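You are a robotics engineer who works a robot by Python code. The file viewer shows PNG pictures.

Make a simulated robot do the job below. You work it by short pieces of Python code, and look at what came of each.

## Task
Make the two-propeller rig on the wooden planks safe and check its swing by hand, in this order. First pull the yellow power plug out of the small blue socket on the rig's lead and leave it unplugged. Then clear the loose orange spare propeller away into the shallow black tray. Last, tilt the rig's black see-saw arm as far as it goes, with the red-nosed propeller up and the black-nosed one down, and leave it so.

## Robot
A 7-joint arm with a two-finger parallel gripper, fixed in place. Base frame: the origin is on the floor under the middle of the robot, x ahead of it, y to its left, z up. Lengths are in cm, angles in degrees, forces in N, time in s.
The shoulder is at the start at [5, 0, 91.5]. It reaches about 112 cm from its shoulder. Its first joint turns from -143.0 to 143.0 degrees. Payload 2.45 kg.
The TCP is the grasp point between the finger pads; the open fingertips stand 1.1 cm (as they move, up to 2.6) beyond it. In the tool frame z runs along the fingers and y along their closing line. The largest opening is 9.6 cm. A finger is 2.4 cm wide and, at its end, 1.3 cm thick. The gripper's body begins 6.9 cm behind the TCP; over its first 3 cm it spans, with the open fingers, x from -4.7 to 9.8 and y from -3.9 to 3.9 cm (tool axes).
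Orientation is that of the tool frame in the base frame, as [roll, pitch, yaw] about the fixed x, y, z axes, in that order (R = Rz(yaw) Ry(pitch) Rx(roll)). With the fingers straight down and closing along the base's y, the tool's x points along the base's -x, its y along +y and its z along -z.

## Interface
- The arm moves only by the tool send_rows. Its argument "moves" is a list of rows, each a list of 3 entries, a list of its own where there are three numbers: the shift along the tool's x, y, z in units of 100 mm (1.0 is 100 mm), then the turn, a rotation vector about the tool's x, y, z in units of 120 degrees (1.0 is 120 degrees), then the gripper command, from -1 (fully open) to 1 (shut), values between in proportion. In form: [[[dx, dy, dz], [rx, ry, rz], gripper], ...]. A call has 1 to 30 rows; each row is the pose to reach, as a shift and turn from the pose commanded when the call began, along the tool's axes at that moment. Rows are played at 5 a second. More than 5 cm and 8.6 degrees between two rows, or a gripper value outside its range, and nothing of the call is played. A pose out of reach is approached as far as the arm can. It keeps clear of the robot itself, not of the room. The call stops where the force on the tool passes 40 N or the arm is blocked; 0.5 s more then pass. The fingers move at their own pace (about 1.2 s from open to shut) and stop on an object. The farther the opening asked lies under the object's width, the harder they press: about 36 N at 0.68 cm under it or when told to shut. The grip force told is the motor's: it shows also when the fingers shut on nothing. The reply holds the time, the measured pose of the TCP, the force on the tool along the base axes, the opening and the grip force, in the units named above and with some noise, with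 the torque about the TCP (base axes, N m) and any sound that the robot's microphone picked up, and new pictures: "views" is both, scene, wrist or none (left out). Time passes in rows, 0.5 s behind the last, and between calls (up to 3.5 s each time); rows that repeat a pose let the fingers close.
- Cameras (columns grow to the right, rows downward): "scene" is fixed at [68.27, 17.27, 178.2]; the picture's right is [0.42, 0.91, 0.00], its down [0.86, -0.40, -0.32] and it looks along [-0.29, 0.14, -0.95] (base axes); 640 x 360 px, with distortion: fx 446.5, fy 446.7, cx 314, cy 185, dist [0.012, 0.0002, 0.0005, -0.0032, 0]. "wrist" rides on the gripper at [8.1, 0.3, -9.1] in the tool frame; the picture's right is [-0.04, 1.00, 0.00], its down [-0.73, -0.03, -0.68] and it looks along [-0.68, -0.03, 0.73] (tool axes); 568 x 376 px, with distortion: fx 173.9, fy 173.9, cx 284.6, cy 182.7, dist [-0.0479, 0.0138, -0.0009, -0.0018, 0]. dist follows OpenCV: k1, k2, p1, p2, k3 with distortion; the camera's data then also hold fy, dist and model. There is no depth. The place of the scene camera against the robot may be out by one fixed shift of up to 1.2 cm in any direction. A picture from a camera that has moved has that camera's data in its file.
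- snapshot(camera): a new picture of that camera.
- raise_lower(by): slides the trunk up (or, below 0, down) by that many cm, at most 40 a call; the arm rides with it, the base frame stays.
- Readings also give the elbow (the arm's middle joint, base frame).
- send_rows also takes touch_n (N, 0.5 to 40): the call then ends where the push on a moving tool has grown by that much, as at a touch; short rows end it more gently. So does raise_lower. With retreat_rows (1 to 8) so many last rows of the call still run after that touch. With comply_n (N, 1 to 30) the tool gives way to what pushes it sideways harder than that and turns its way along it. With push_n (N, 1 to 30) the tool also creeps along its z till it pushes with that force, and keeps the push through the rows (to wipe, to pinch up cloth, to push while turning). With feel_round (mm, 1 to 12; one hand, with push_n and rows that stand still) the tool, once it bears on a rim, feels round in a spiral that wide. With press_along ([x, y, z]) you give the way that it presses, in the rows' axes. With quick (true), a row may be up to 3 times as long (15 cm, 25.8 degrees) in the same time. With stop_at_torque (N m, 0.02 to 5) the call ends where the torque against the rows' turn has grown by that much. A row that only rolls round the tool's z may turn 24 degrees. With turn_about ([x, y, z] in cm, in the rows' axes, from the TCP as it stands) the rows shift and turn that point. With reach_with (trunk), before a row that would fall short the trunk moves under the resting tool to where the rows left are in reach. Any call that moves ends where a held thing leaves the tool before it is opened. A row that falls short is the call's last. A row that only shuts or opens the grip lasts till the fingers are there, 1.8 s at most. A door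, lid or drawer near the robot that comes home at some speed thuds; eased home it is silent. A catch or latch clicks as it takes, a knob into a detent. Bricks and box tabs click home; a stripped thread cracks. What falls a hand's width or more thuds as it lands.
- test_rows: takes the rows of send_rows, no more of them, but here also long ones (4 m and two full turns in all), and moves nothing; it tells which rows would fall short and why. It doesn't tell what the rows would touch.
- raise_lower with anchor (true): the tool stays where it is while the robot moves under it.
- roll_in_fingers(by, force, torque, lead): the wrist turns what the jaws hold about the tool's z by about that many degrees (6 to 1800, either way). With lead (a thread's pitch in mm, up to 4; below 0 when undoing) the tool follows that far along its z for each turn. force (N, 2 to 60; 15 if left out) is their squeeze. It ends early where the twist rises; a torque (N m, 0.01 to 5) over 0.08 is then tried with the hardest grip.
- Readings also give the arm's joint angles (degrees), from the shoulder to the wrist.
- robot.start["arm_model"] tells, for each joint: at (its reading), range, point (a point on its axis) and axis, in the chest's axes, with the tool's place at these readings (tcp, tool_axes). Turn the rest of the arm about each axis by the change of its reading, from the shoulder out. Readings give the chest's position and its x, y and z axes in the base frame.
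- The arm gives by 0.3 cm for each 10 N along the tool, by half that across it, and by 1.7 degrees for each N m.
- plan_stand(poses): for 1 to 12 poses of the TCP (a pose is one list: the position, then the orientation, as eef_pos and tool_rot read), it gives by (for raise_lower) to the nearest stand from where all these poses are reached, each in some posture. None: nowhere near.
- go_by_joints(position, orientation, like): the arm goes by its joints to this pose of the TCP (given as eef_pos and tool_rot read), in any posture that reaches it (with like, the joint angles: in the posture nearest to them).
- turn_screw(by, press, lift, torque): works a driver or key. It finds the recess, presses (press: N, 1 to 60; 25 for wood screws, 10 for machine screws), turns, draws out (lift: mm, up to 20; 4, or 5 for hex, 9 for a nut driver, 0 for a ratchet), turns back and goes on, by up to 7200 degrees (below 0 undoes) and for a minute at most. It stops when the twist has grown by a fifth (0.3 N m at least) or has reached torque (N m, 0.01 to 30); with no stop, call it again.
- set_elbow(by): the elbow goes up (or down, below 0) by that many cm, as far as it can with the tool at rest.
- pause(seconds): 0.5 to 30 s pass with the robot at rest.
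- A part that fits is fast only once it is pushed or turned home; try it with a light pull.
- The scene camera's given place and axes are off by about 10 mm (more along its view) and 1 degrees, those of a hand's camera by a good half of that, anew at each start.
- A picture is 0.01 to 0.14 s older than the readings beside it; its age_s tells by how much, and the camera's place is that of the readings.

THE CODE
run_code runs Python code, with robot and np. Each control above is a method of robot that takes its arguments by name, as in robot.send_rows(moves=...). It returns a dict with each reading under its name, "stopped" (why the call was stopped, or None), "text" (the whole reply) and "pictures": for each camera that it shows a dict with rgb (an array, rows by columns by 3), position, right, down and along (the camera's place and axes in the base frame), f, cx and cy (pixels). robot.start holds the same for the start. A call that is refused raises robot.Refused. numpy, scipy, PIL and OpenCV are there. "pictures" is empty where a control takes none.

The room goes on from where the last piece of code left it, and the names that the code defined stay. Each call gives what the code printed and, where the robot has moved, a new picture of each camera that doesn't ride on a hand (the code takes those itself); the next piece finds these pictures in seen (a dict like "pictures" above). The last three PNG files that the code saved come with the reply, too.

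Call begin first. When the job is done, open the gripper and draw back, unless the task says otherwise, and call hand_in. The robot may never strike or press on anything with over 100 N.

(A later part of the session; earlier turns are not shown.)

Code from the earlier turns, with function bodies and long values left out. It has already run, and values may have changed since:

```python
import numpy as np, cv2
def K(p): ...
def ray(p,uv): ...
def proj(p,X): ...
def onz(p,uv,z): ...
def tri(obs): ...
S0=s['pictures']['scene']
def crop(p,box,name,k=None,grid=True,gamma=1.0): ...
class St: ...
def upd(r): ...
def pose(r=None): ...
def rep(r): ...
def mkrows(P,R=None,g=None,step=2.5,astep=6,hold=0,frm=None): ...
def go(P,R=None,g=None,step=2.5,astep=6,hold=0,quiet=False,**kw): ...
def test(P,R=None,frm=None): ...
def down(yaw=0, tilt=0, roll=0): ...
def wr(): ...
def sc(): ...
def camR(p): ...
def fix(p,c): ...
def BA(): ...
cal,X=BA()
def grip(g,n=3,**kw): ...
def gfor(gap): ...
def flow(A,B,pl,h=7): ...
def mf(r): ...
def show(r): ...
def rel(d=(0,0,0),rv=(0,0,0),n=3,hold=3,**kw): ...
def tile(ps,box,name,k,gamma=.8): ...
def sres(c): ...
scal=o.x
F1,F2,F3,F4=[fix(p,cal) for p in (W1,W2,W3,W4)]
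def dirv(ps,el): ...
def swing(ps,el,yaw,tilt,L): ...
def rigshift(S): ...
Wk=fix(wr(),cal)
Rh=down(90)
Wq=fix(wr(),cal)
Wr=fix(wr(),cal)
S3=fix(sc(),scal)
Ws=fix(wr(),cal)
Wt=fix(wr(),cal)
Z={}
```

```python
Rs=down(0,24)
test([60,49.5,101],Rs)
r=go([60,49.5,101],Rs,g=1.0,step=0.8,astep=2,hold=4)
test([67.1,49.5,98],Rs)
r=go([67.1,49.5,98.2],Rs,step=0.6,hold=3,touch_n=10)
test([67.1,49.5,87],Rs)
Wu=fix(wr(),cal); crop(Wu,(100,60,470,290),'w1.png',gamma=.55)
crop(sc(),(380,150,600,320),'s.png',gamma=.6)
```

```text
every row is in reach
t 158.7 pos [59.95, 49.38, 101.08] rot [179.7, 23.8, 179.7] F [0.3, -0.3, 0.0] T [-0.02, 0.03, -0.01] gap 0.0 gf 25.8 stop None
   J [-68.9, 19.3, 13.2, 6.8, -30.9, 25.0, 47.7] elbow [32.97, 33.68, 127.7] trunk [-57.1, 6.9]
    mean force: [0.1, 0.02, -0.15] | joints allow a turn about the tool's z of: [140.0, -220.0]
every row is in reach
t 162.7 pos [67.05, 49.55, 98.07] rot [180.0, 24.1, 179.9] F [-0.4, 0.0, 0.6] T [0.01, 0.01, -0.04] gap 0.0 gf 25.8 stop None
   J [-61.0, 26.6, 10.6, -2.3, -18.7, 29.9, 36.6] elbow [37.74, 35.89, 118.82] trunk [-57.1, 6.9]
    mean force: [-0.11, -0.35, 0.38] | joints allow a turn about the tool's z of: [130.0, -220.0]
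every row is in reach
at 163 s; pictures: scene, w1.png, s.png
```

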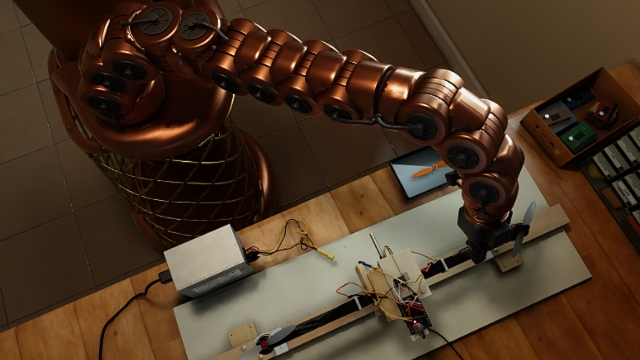

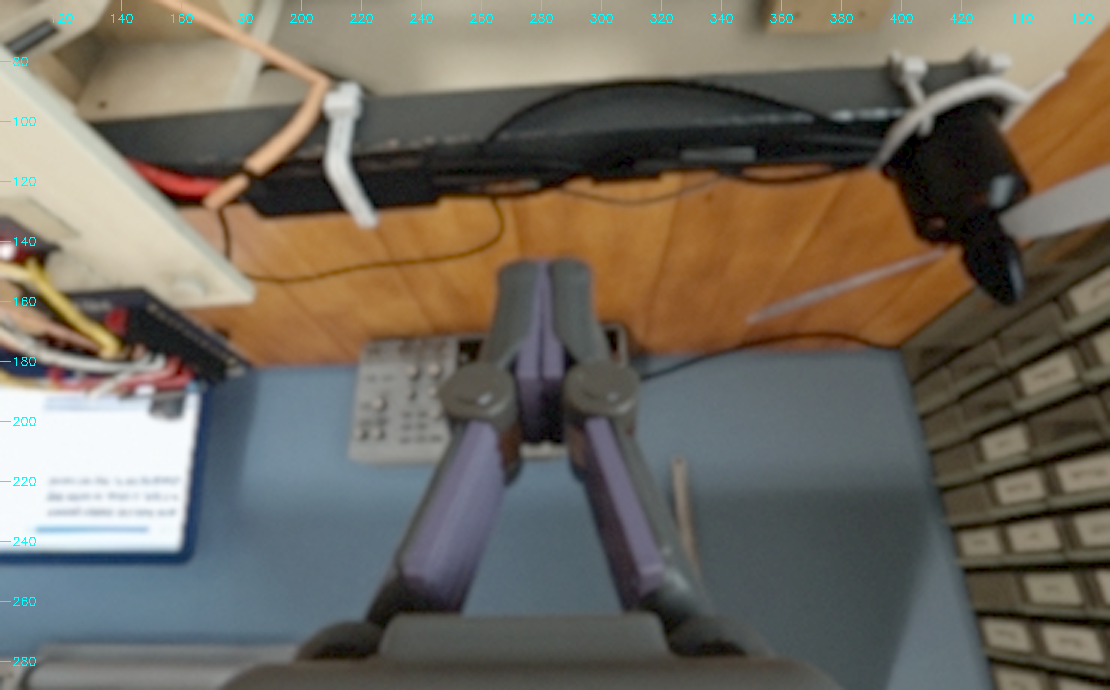

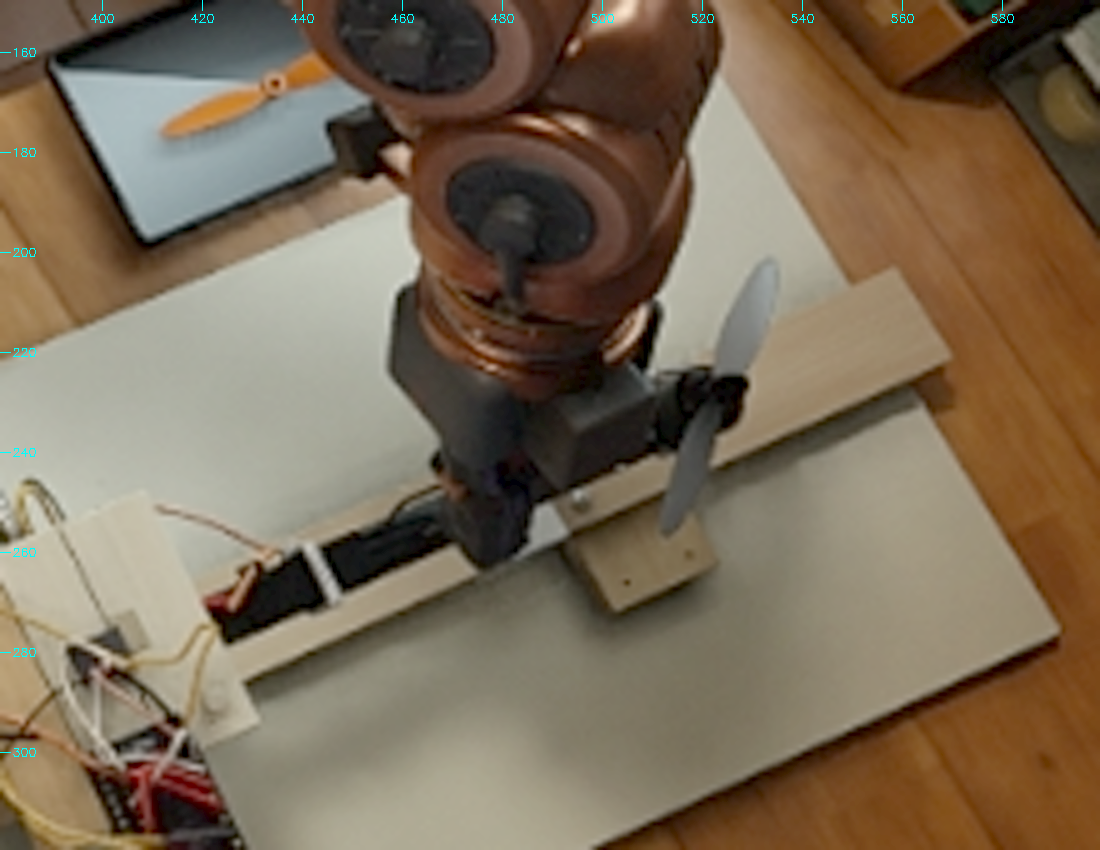

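```python
for z in (95.8,94.5,93.2):
    r=go([67.0,49.5,z],Rs,step=0.15,hold=3,touch_n=4,quiet=True); show(r)
    if r['stopped']: break
Wv=fix(wr(),cal); crop(Wv,(100,60,470,290),'w1.png',gamma=.55)
crop(sc(),(380,150,600,320),'s.png',gamma=.6)
```

```text
p [66.97 49.53 95.89] rot [-180.0, 24.0, -179.6] F [ 0.05 -0.14 -0.43] Ftool [ 0.13 -0.14  0.41] Ttool [0.01 0.   0.02] gap 0.0 None
p [67.15 49.47 94.5 ] rot [-179.9, 24.0, 179.9] F [0.16 0.13 0.51] Ftool [-0.35  0.13 -0.4 ] Ttool [-0.02  0.01 -0.  ] gap 0.0 None
p [67.02 49.53 93.28] rot [-179.9, 24.0, 179.9] F [-0.14  0.06  0.15] Ftool [ 0.07  0.06 -0.19] Ttool [-0.05 -0.01  0.  ] gap 0.0 None
at 172 s; pictures: scene, w1.png, s.png
```

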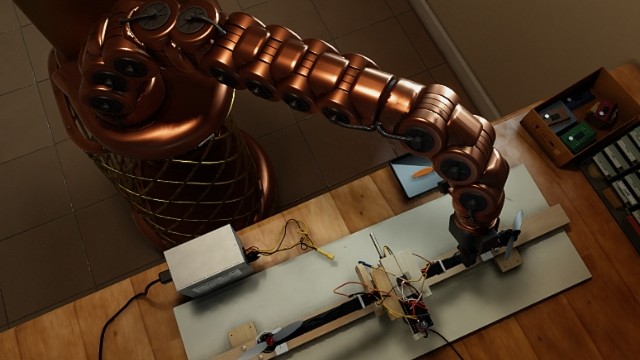

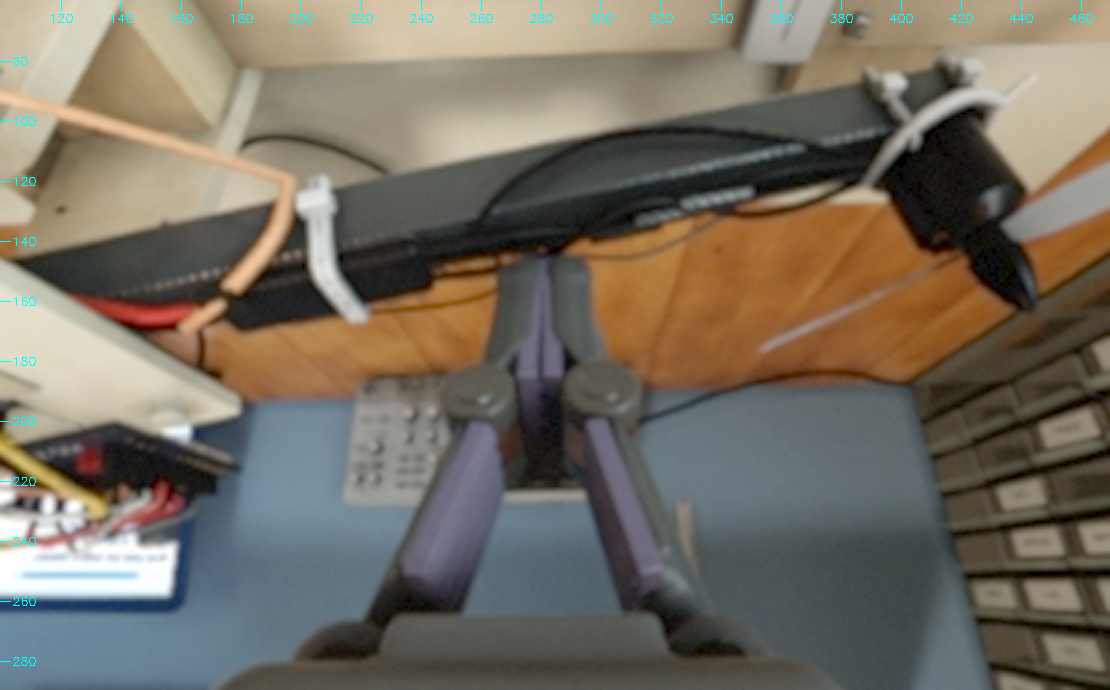

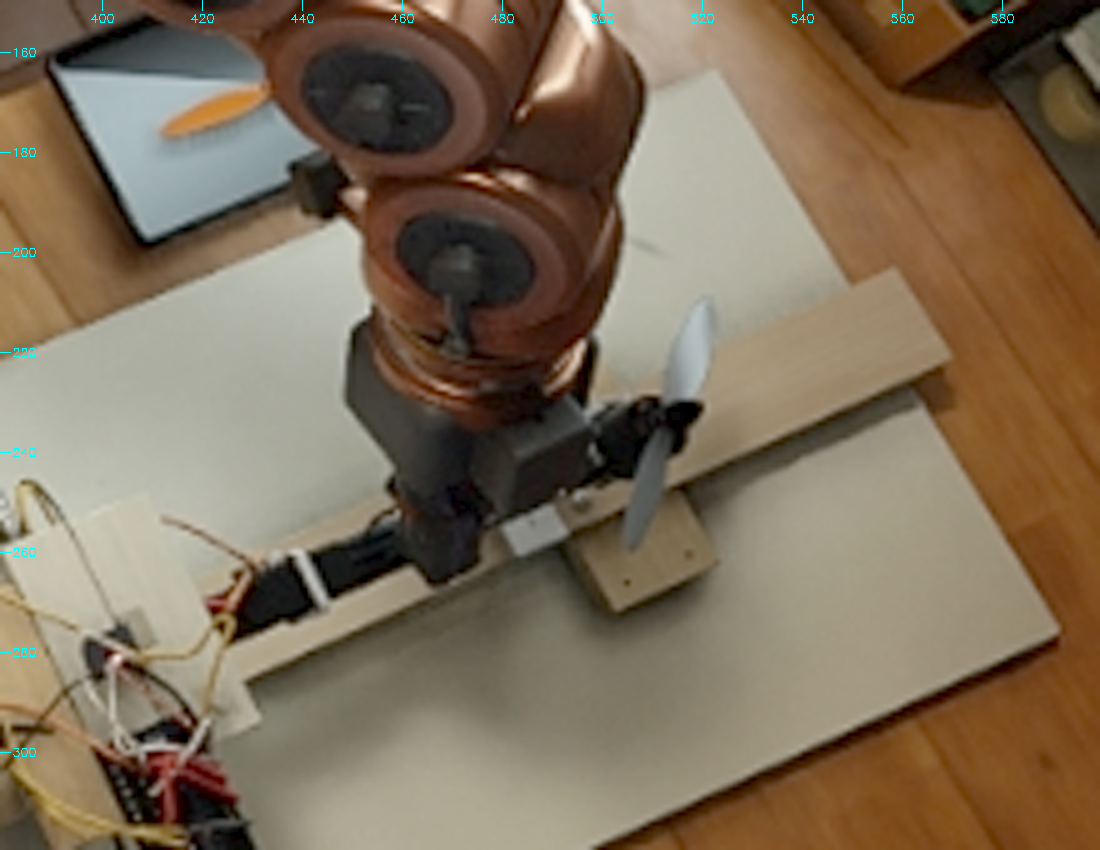

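```python
for z in (92,91,90,89.2,88.4):
    r=go([67.0,49.5,z],Rs,step=0.12,hold=3,touch_n=3.5,quiet=True); show(r)
    if r['stopped'] or mf(r)[2]>2.5: break
Ww=fix(wr(),cal); crop(Ww,(100,20,470,290),'w1.png',gamma=.55)
crop(sc(),(380,150,600,320),'s.png',gamma=.6)
```

```text
p [66.89 49.52 91.78] rot [-179.9, 24.0, 179.9] F [0.09 0.01 0.06] Ftool [-0.11  0.01 -0.02] Ttool [ 0.01 -0.01 -0.01] gap 0.0 None
p [67.09 49.49 91.18] rot [-179.9, 24.0, -179.6] F [ 0.23  0.14 -0.1 ] Ftool [-0.17  0.14  0.19] Ttool [ 0.    0.03 -0.02] gap 0.0 None
p [67.07 49.59 90.56] rot [-180.0, 24.1, -180.0] F [-0.9 -0.7  0.2] Ftool [ 0.74 -0.7  -0.55] Ttool [ 0.01  0.03 -0.01] gap 0.0 stopped in row 8: the force on the tool changed by as much as was asked; the commanded pose now lies on the row's line, as far along as the tool got
at 179 s; pictures: scene, w1.png, s.png
```

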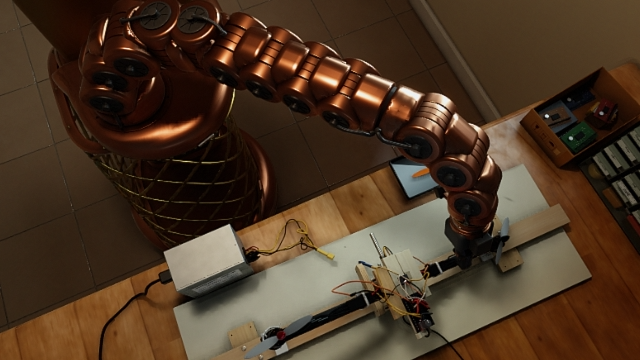

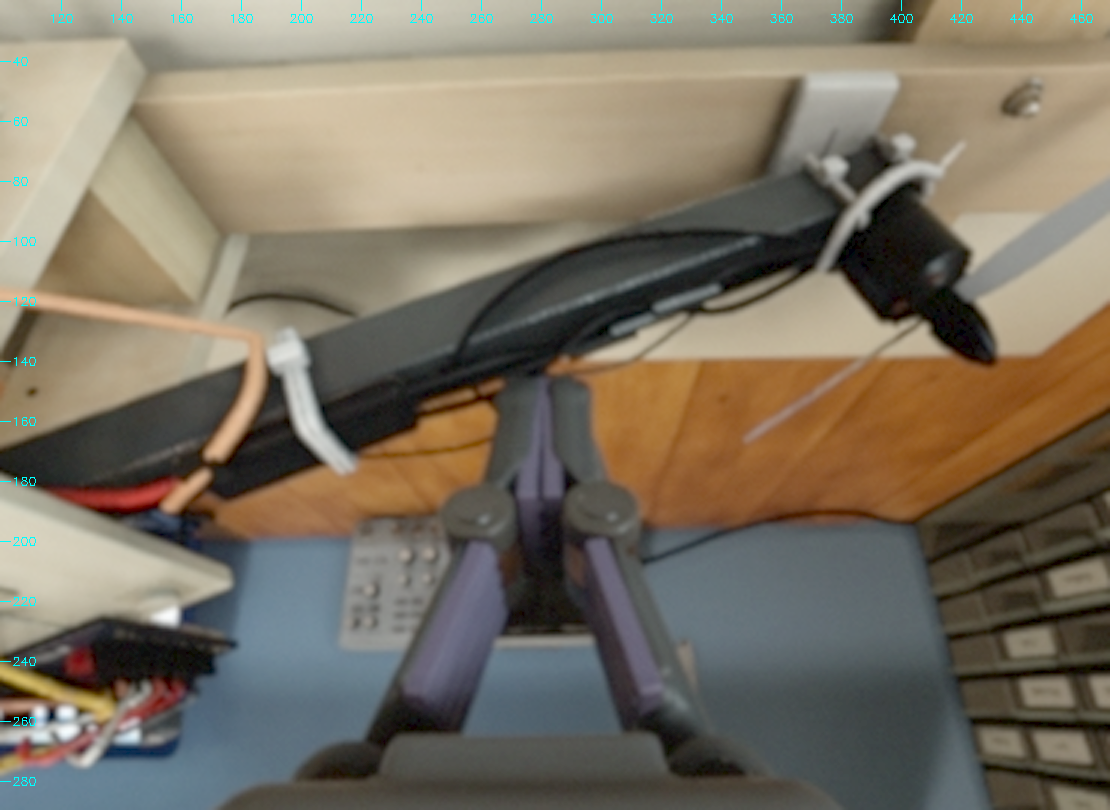

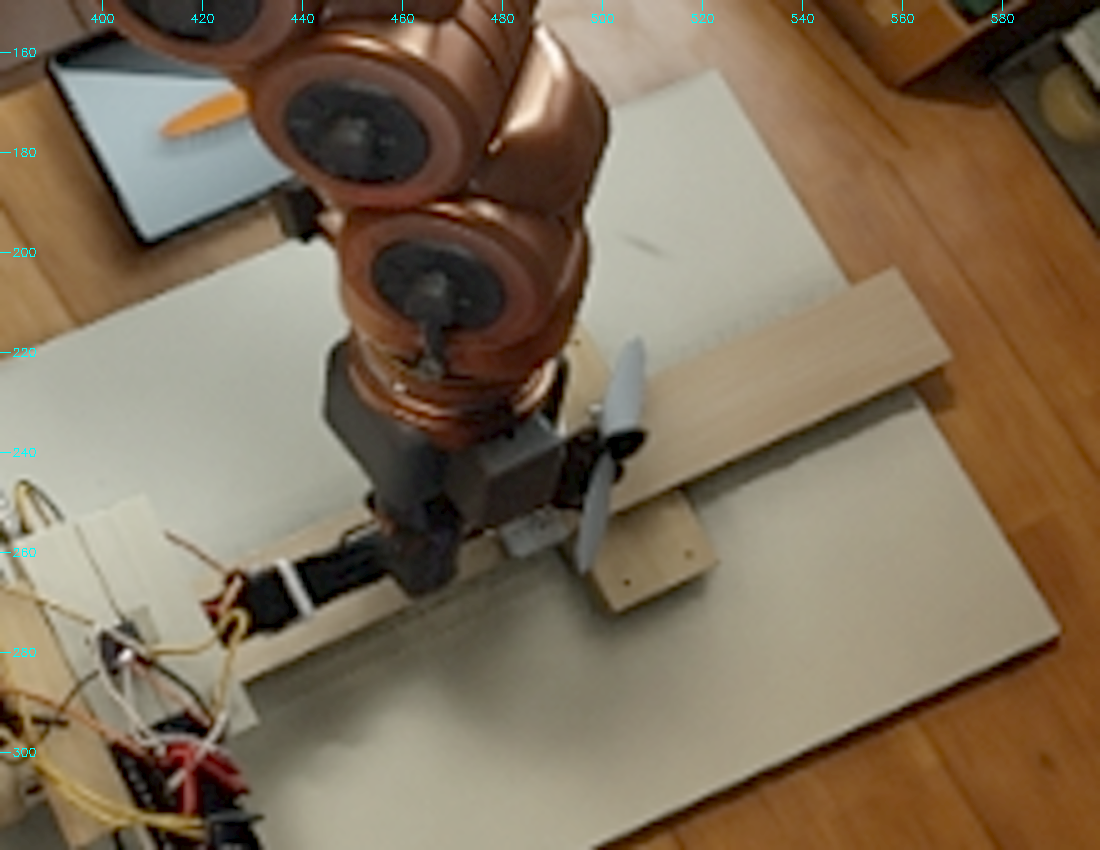

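```python
def noseuv(S,ref,pt,h=7):
    a=cv2.cvtColor(ref['rgb'],cv2.COLOR_RGB2GRAY); b=cv2.cvtColor(S['rgb'],cv2.COLOR_RGB2GRAY)
    P=np.array(pt,np.float32).reshape(-1,1,2)
    Q,s_,e=cv2.calcOpticalFlowPyrLK(a,b,P,None,winSize=(2*h+1,2*h+1),maxLevel=1); return (Q-P).ravel()
Sref=sc(); crop(Sref,(220,270,420,360),'s.png',gamma=.7)
dz=pose()[1].inv().apply([0,0,-1])
for i in range(8):
    r=rel(dz*0.1,n=1,hold=3,views='scene'); print('   ',noseuv(r['pictures']['scene'],Sref,[(272,340),(300,323),(505,237)]))
    if mf(r)[2]>4: break
Sstop=sc(); Wx=fix(wr(),cal); crop(Wx,(330,30,460,150),'w1.png',gamma=.6)
```

```text
p [67.07 49.6  90.54] rot [-180.0, 24.1, -180.0] F [-0.31 -0.44  2.56] Ftool [-0.76 -0.44 -2.46] Ttool [0.02 0.   0.  ] gap 0.0 None
    [-0.01  0.01 -0.05  0.04 -0.    0.  ]
p [67.07 49.6  90.52] rot [-180.0, 24.2, -180.0] F [ 0.27 -0.76  4.79] Ftool [-2.21 -0.76 -4.26] Ttool [ 0.09 -0.03 -0.02] gap 0.0 None
    [ 0.   -0.    0.04 -0.03 -0.01  0.01]
at 181 s; pictures: scene, s.png, w1.png
```

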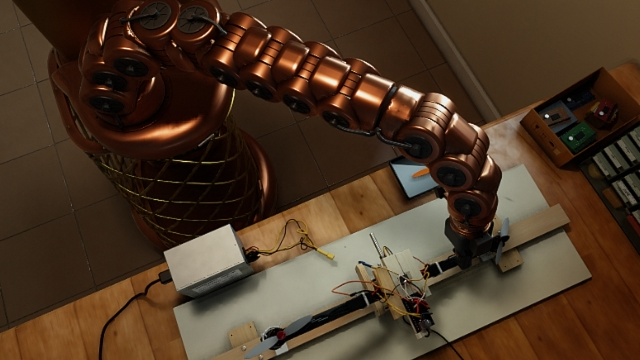

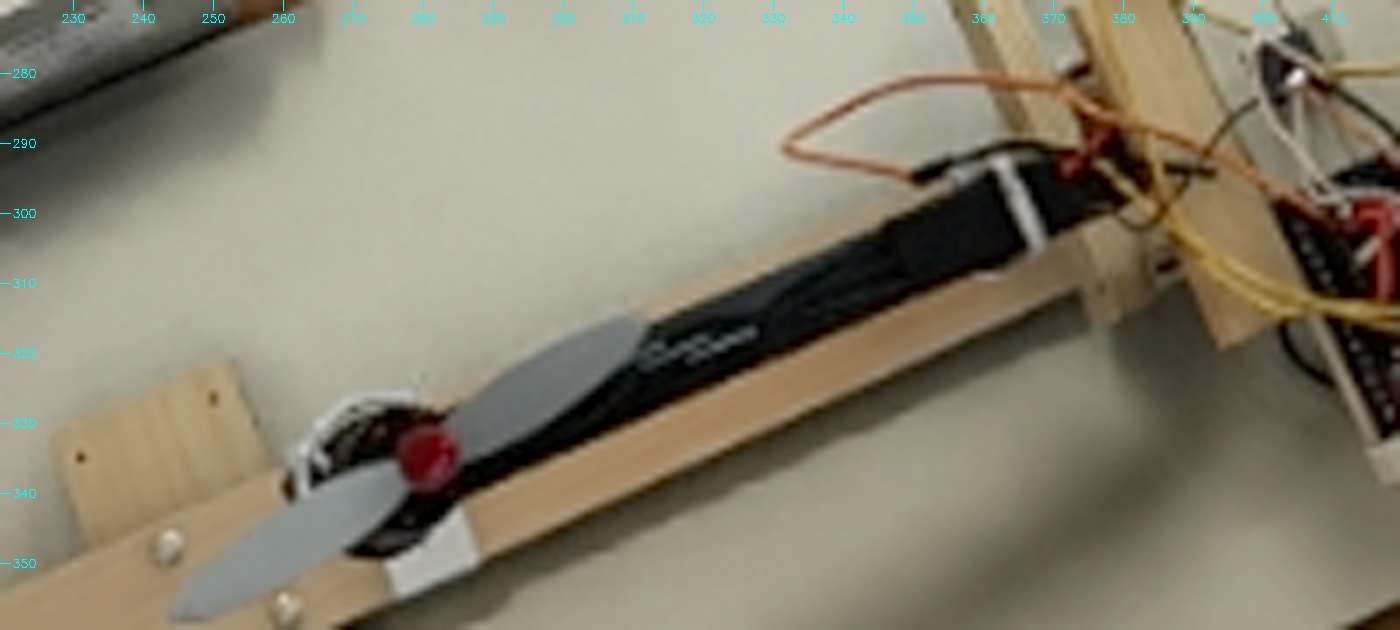

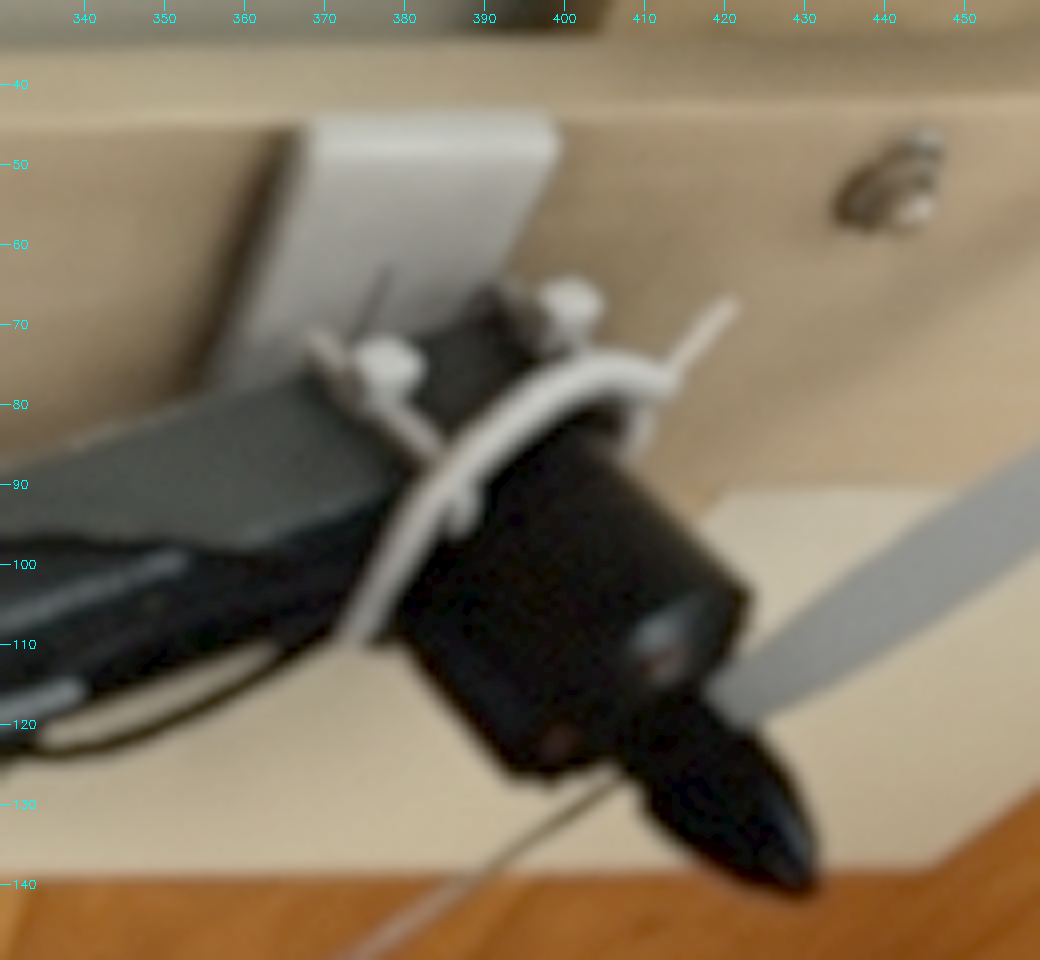

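```python
trk=[(280,334),(300,323),(250,354)]
r=rel(dz*-0.6,n=5,hold=2,views='scene'); print(noseuv(r['pictures']['scene'],Sstop,trk))
r=go([66.5,49.3,96],Rs,step=0.4,hold=2,quiet=True); show(r); print(noseuv(sc(),Sstop,trk))
r=go([54,49,100],down(0,20),step=0.8,hold=2,quiet=True); show(r)
r=go([43,38,103],down(0,15),g=-1,step=1.0,hold=4)
Send=sc(); print(noseuv(Send,Sstop,trk))
Wy=fix(wr(),cal); crop(Wy,(60,30,520,300),'w1.png',gamma=.65)
crop(Send,(150,120,600,360),'s.png',gamma=.7)
```

```text
p [67.05 49.53 91.03] rot [-180.0, 24.1, -180.0] F [-0.54 -0.22 -0.24] Ftool [ 0.59 -0.22 -0.  ] Ttool [ 0.01 -0.04 -0.02] gap 0.0 None
[ 0.01 -0.04  0.14 -0.15 -0.02 -0.01]
p [66.4  49.23 95.94] rot [179.8, 23.8, 179.9] F [ 0.16 -0.12  0.33] Ftool [-0.28 -0.12 -0.24] Ttool [-0.03 -0.01  0.03] gap 0.0 None
[-0.02  0.03 -0.08  0.08 -0.02 -0.04]
p [ 54.03  49.08 100.03] rot [-180.0, 20.2, -179.8] F [-0.28 -0.52  0.01] Ftool [ 0.26 -0.52 -0.11] Ttool [-0.05  0.02  0.01] gap 0.0 None
t 193.6 pos [43.02, 38.18, 102.91] rot [179.9, 14.9, 179.7] F [0.1, 0.0, -0.4] T [-0.02, 0.01, -0.02] gap 9.6 gf 0.1 stop None
   J [-64.3, 7.2, 13.1, 22.2, -40.8, 21.2, 70.0] elbow [26.52, 20.46, 138.71] trunk [-57.2, 6.8]
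    mean force: [-0.06, -0.37, 0.45] | joints allow a turn about the tool's z of: [130.0, -250.0]
[-0.05  0.06 -1.49  1.24  0.09  0.03]
at 194 s; pictures: scene, w1.png, s.png
```

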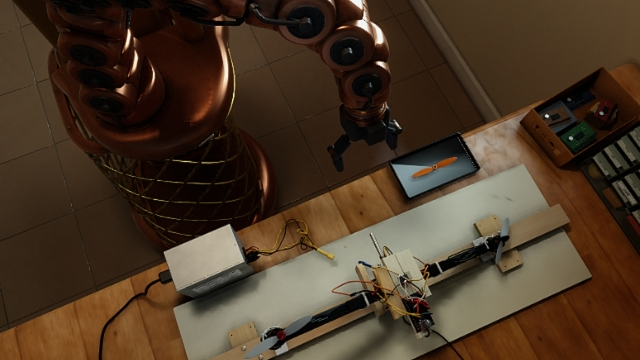

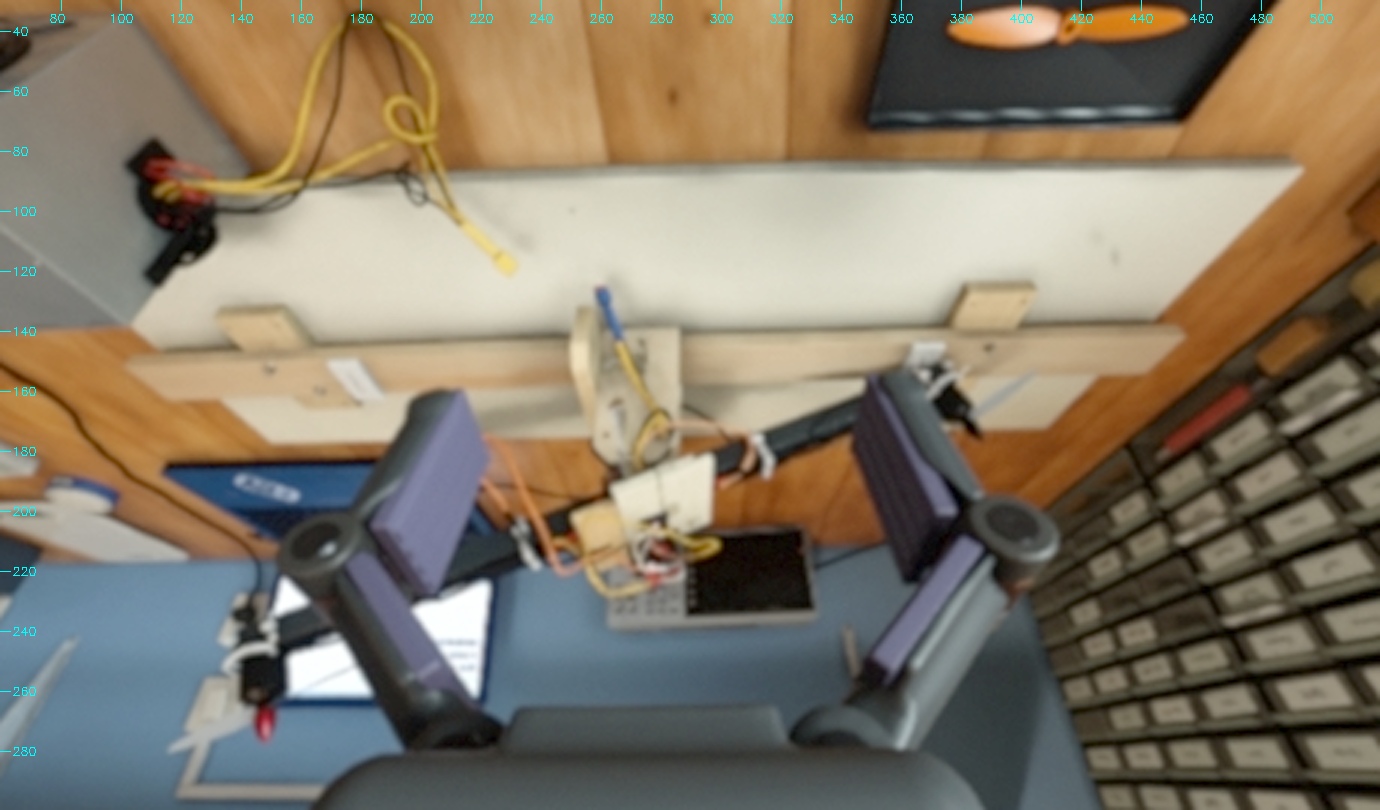

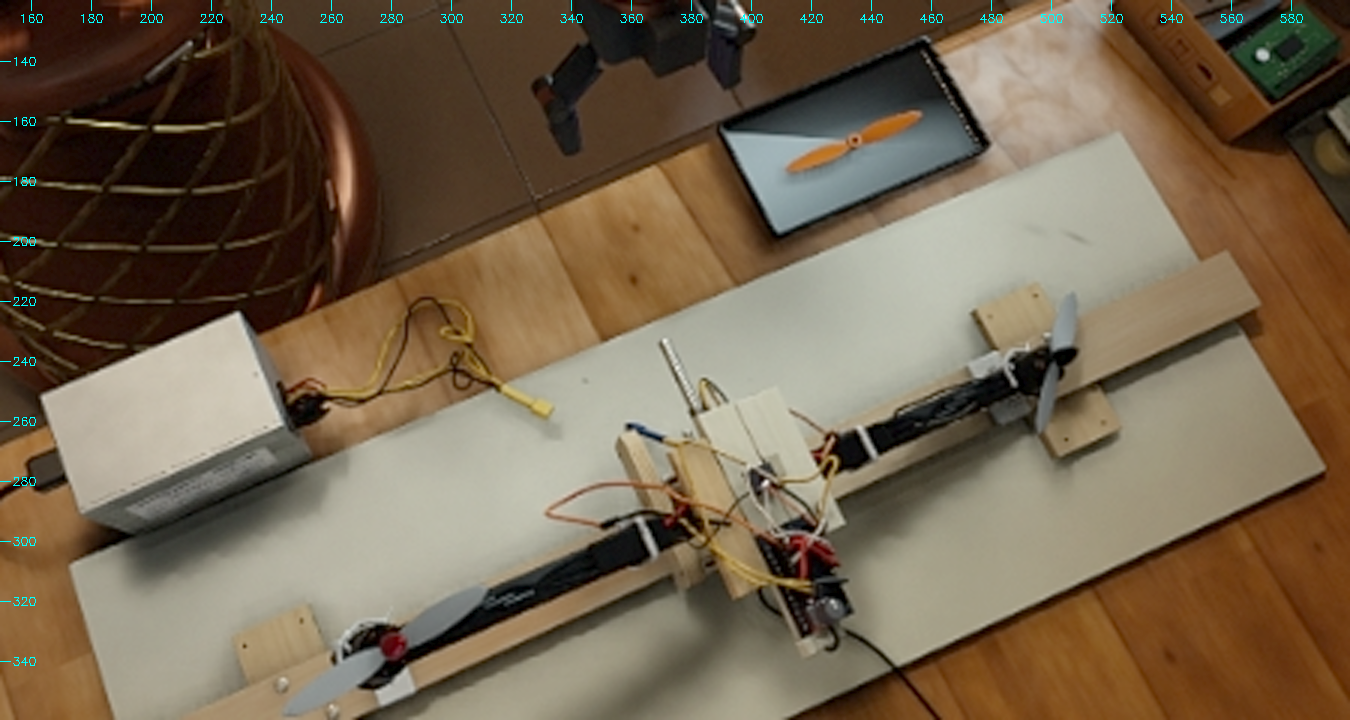

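```python
r=go([35,40,108],down(0,5),step=1.2,hold=2,quiet=True)
Sa=sc(); r=upd(robot.pause(seconds=15)); rep(r); Sb2=sc()
print('creep',noseuv(Sb2,Sa,[(280,334),(505,237),(331,256),(360,262),(434,166)]))
print('red nose vs stop',noseuv(Sb2,Sstop,[(280,334)]))
print('vs start',noseuv(Sb2,S0,[(566,213),(238,330),(410,199),(177,290),(588,276),(535,150)]))
SB=fix(Sb2,scal); a=tri([(SB,(333,256.5)),(Wy,(230,120))])[0]; b=tri([(SB,(359,261.5)),(Wy,(260,125.5))])[0]; print(a,b,np.linalg.norm(a-b))
crop(Sb2,(0,0,640,360),'s.png',k=2,gamma=.8,grid=False)
```

```text
t 211.0 pos [35.06, 39.78, 108.19] rot [-179.8, 4.8, -179.8] F [-0.7, 0.3, -0.4] T [0.0, -0.01, 0.0] gap 9.6 gf 0.0 stop None
   J [-72.8, 5.9, 14.4, 19.9, -32.2, 26.6, 68.1] elbow [24.27, 19.56, 141.1] trunk [-57.2, 6.8]
    mean force: [-0.01, 0.02, -0.04]
creep [-0.    0.    0.    0.   -0.01 -0.   -0.01 -0.01  0.03 -0.01]
red nose vs stop [-0.07  0.09]
vs start [-0.63 -0.78  0.09 -0.45 -1.73 -1.92 -0.05  0.03 -0.01 -0.05 -0.08 -0.07]
[55.18 27.09 80.98] [58.33 32.21 79.11] 6.301786446100475
at 211 s; pictures: scene, s.png
```

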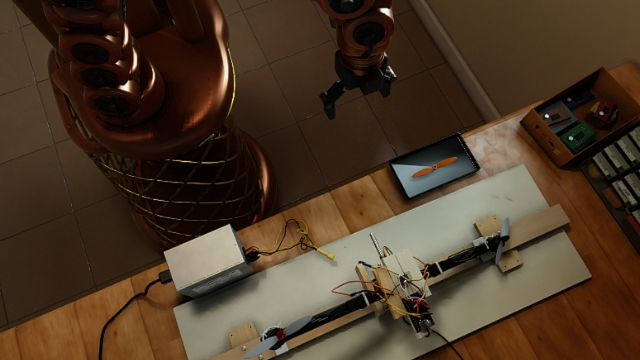

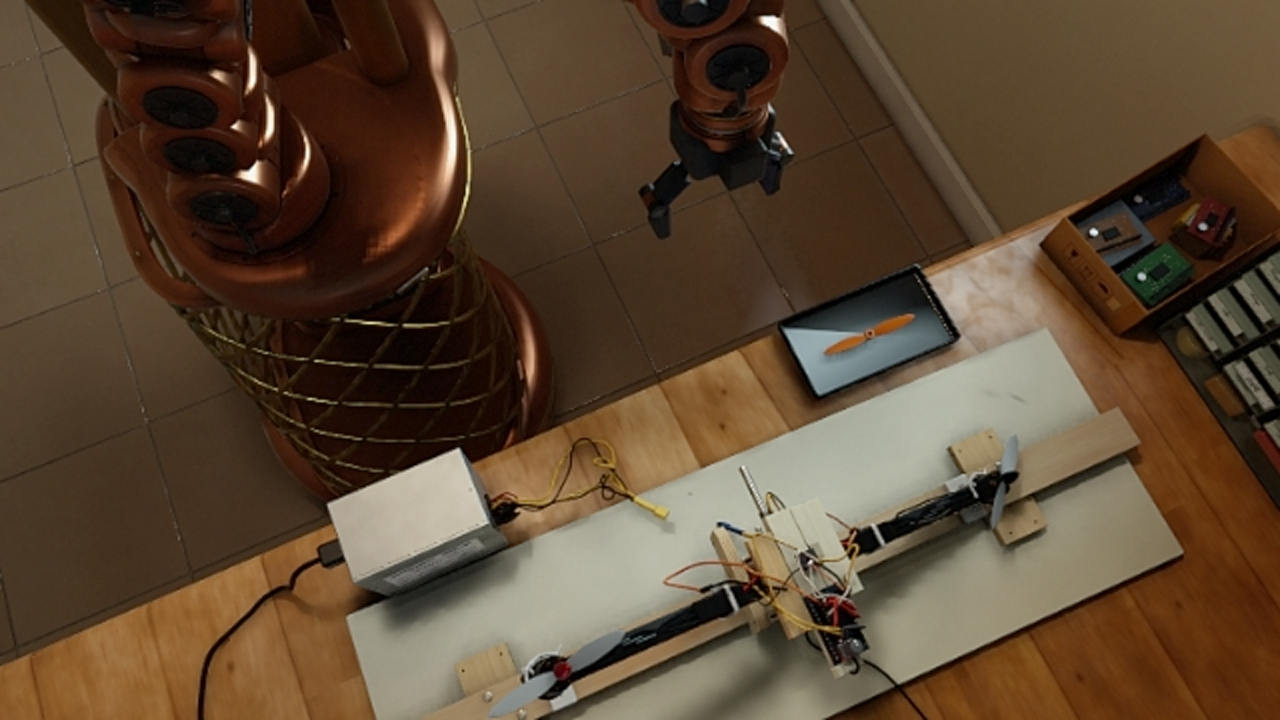

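Request:
hand_in()

```text
Handed in.
```

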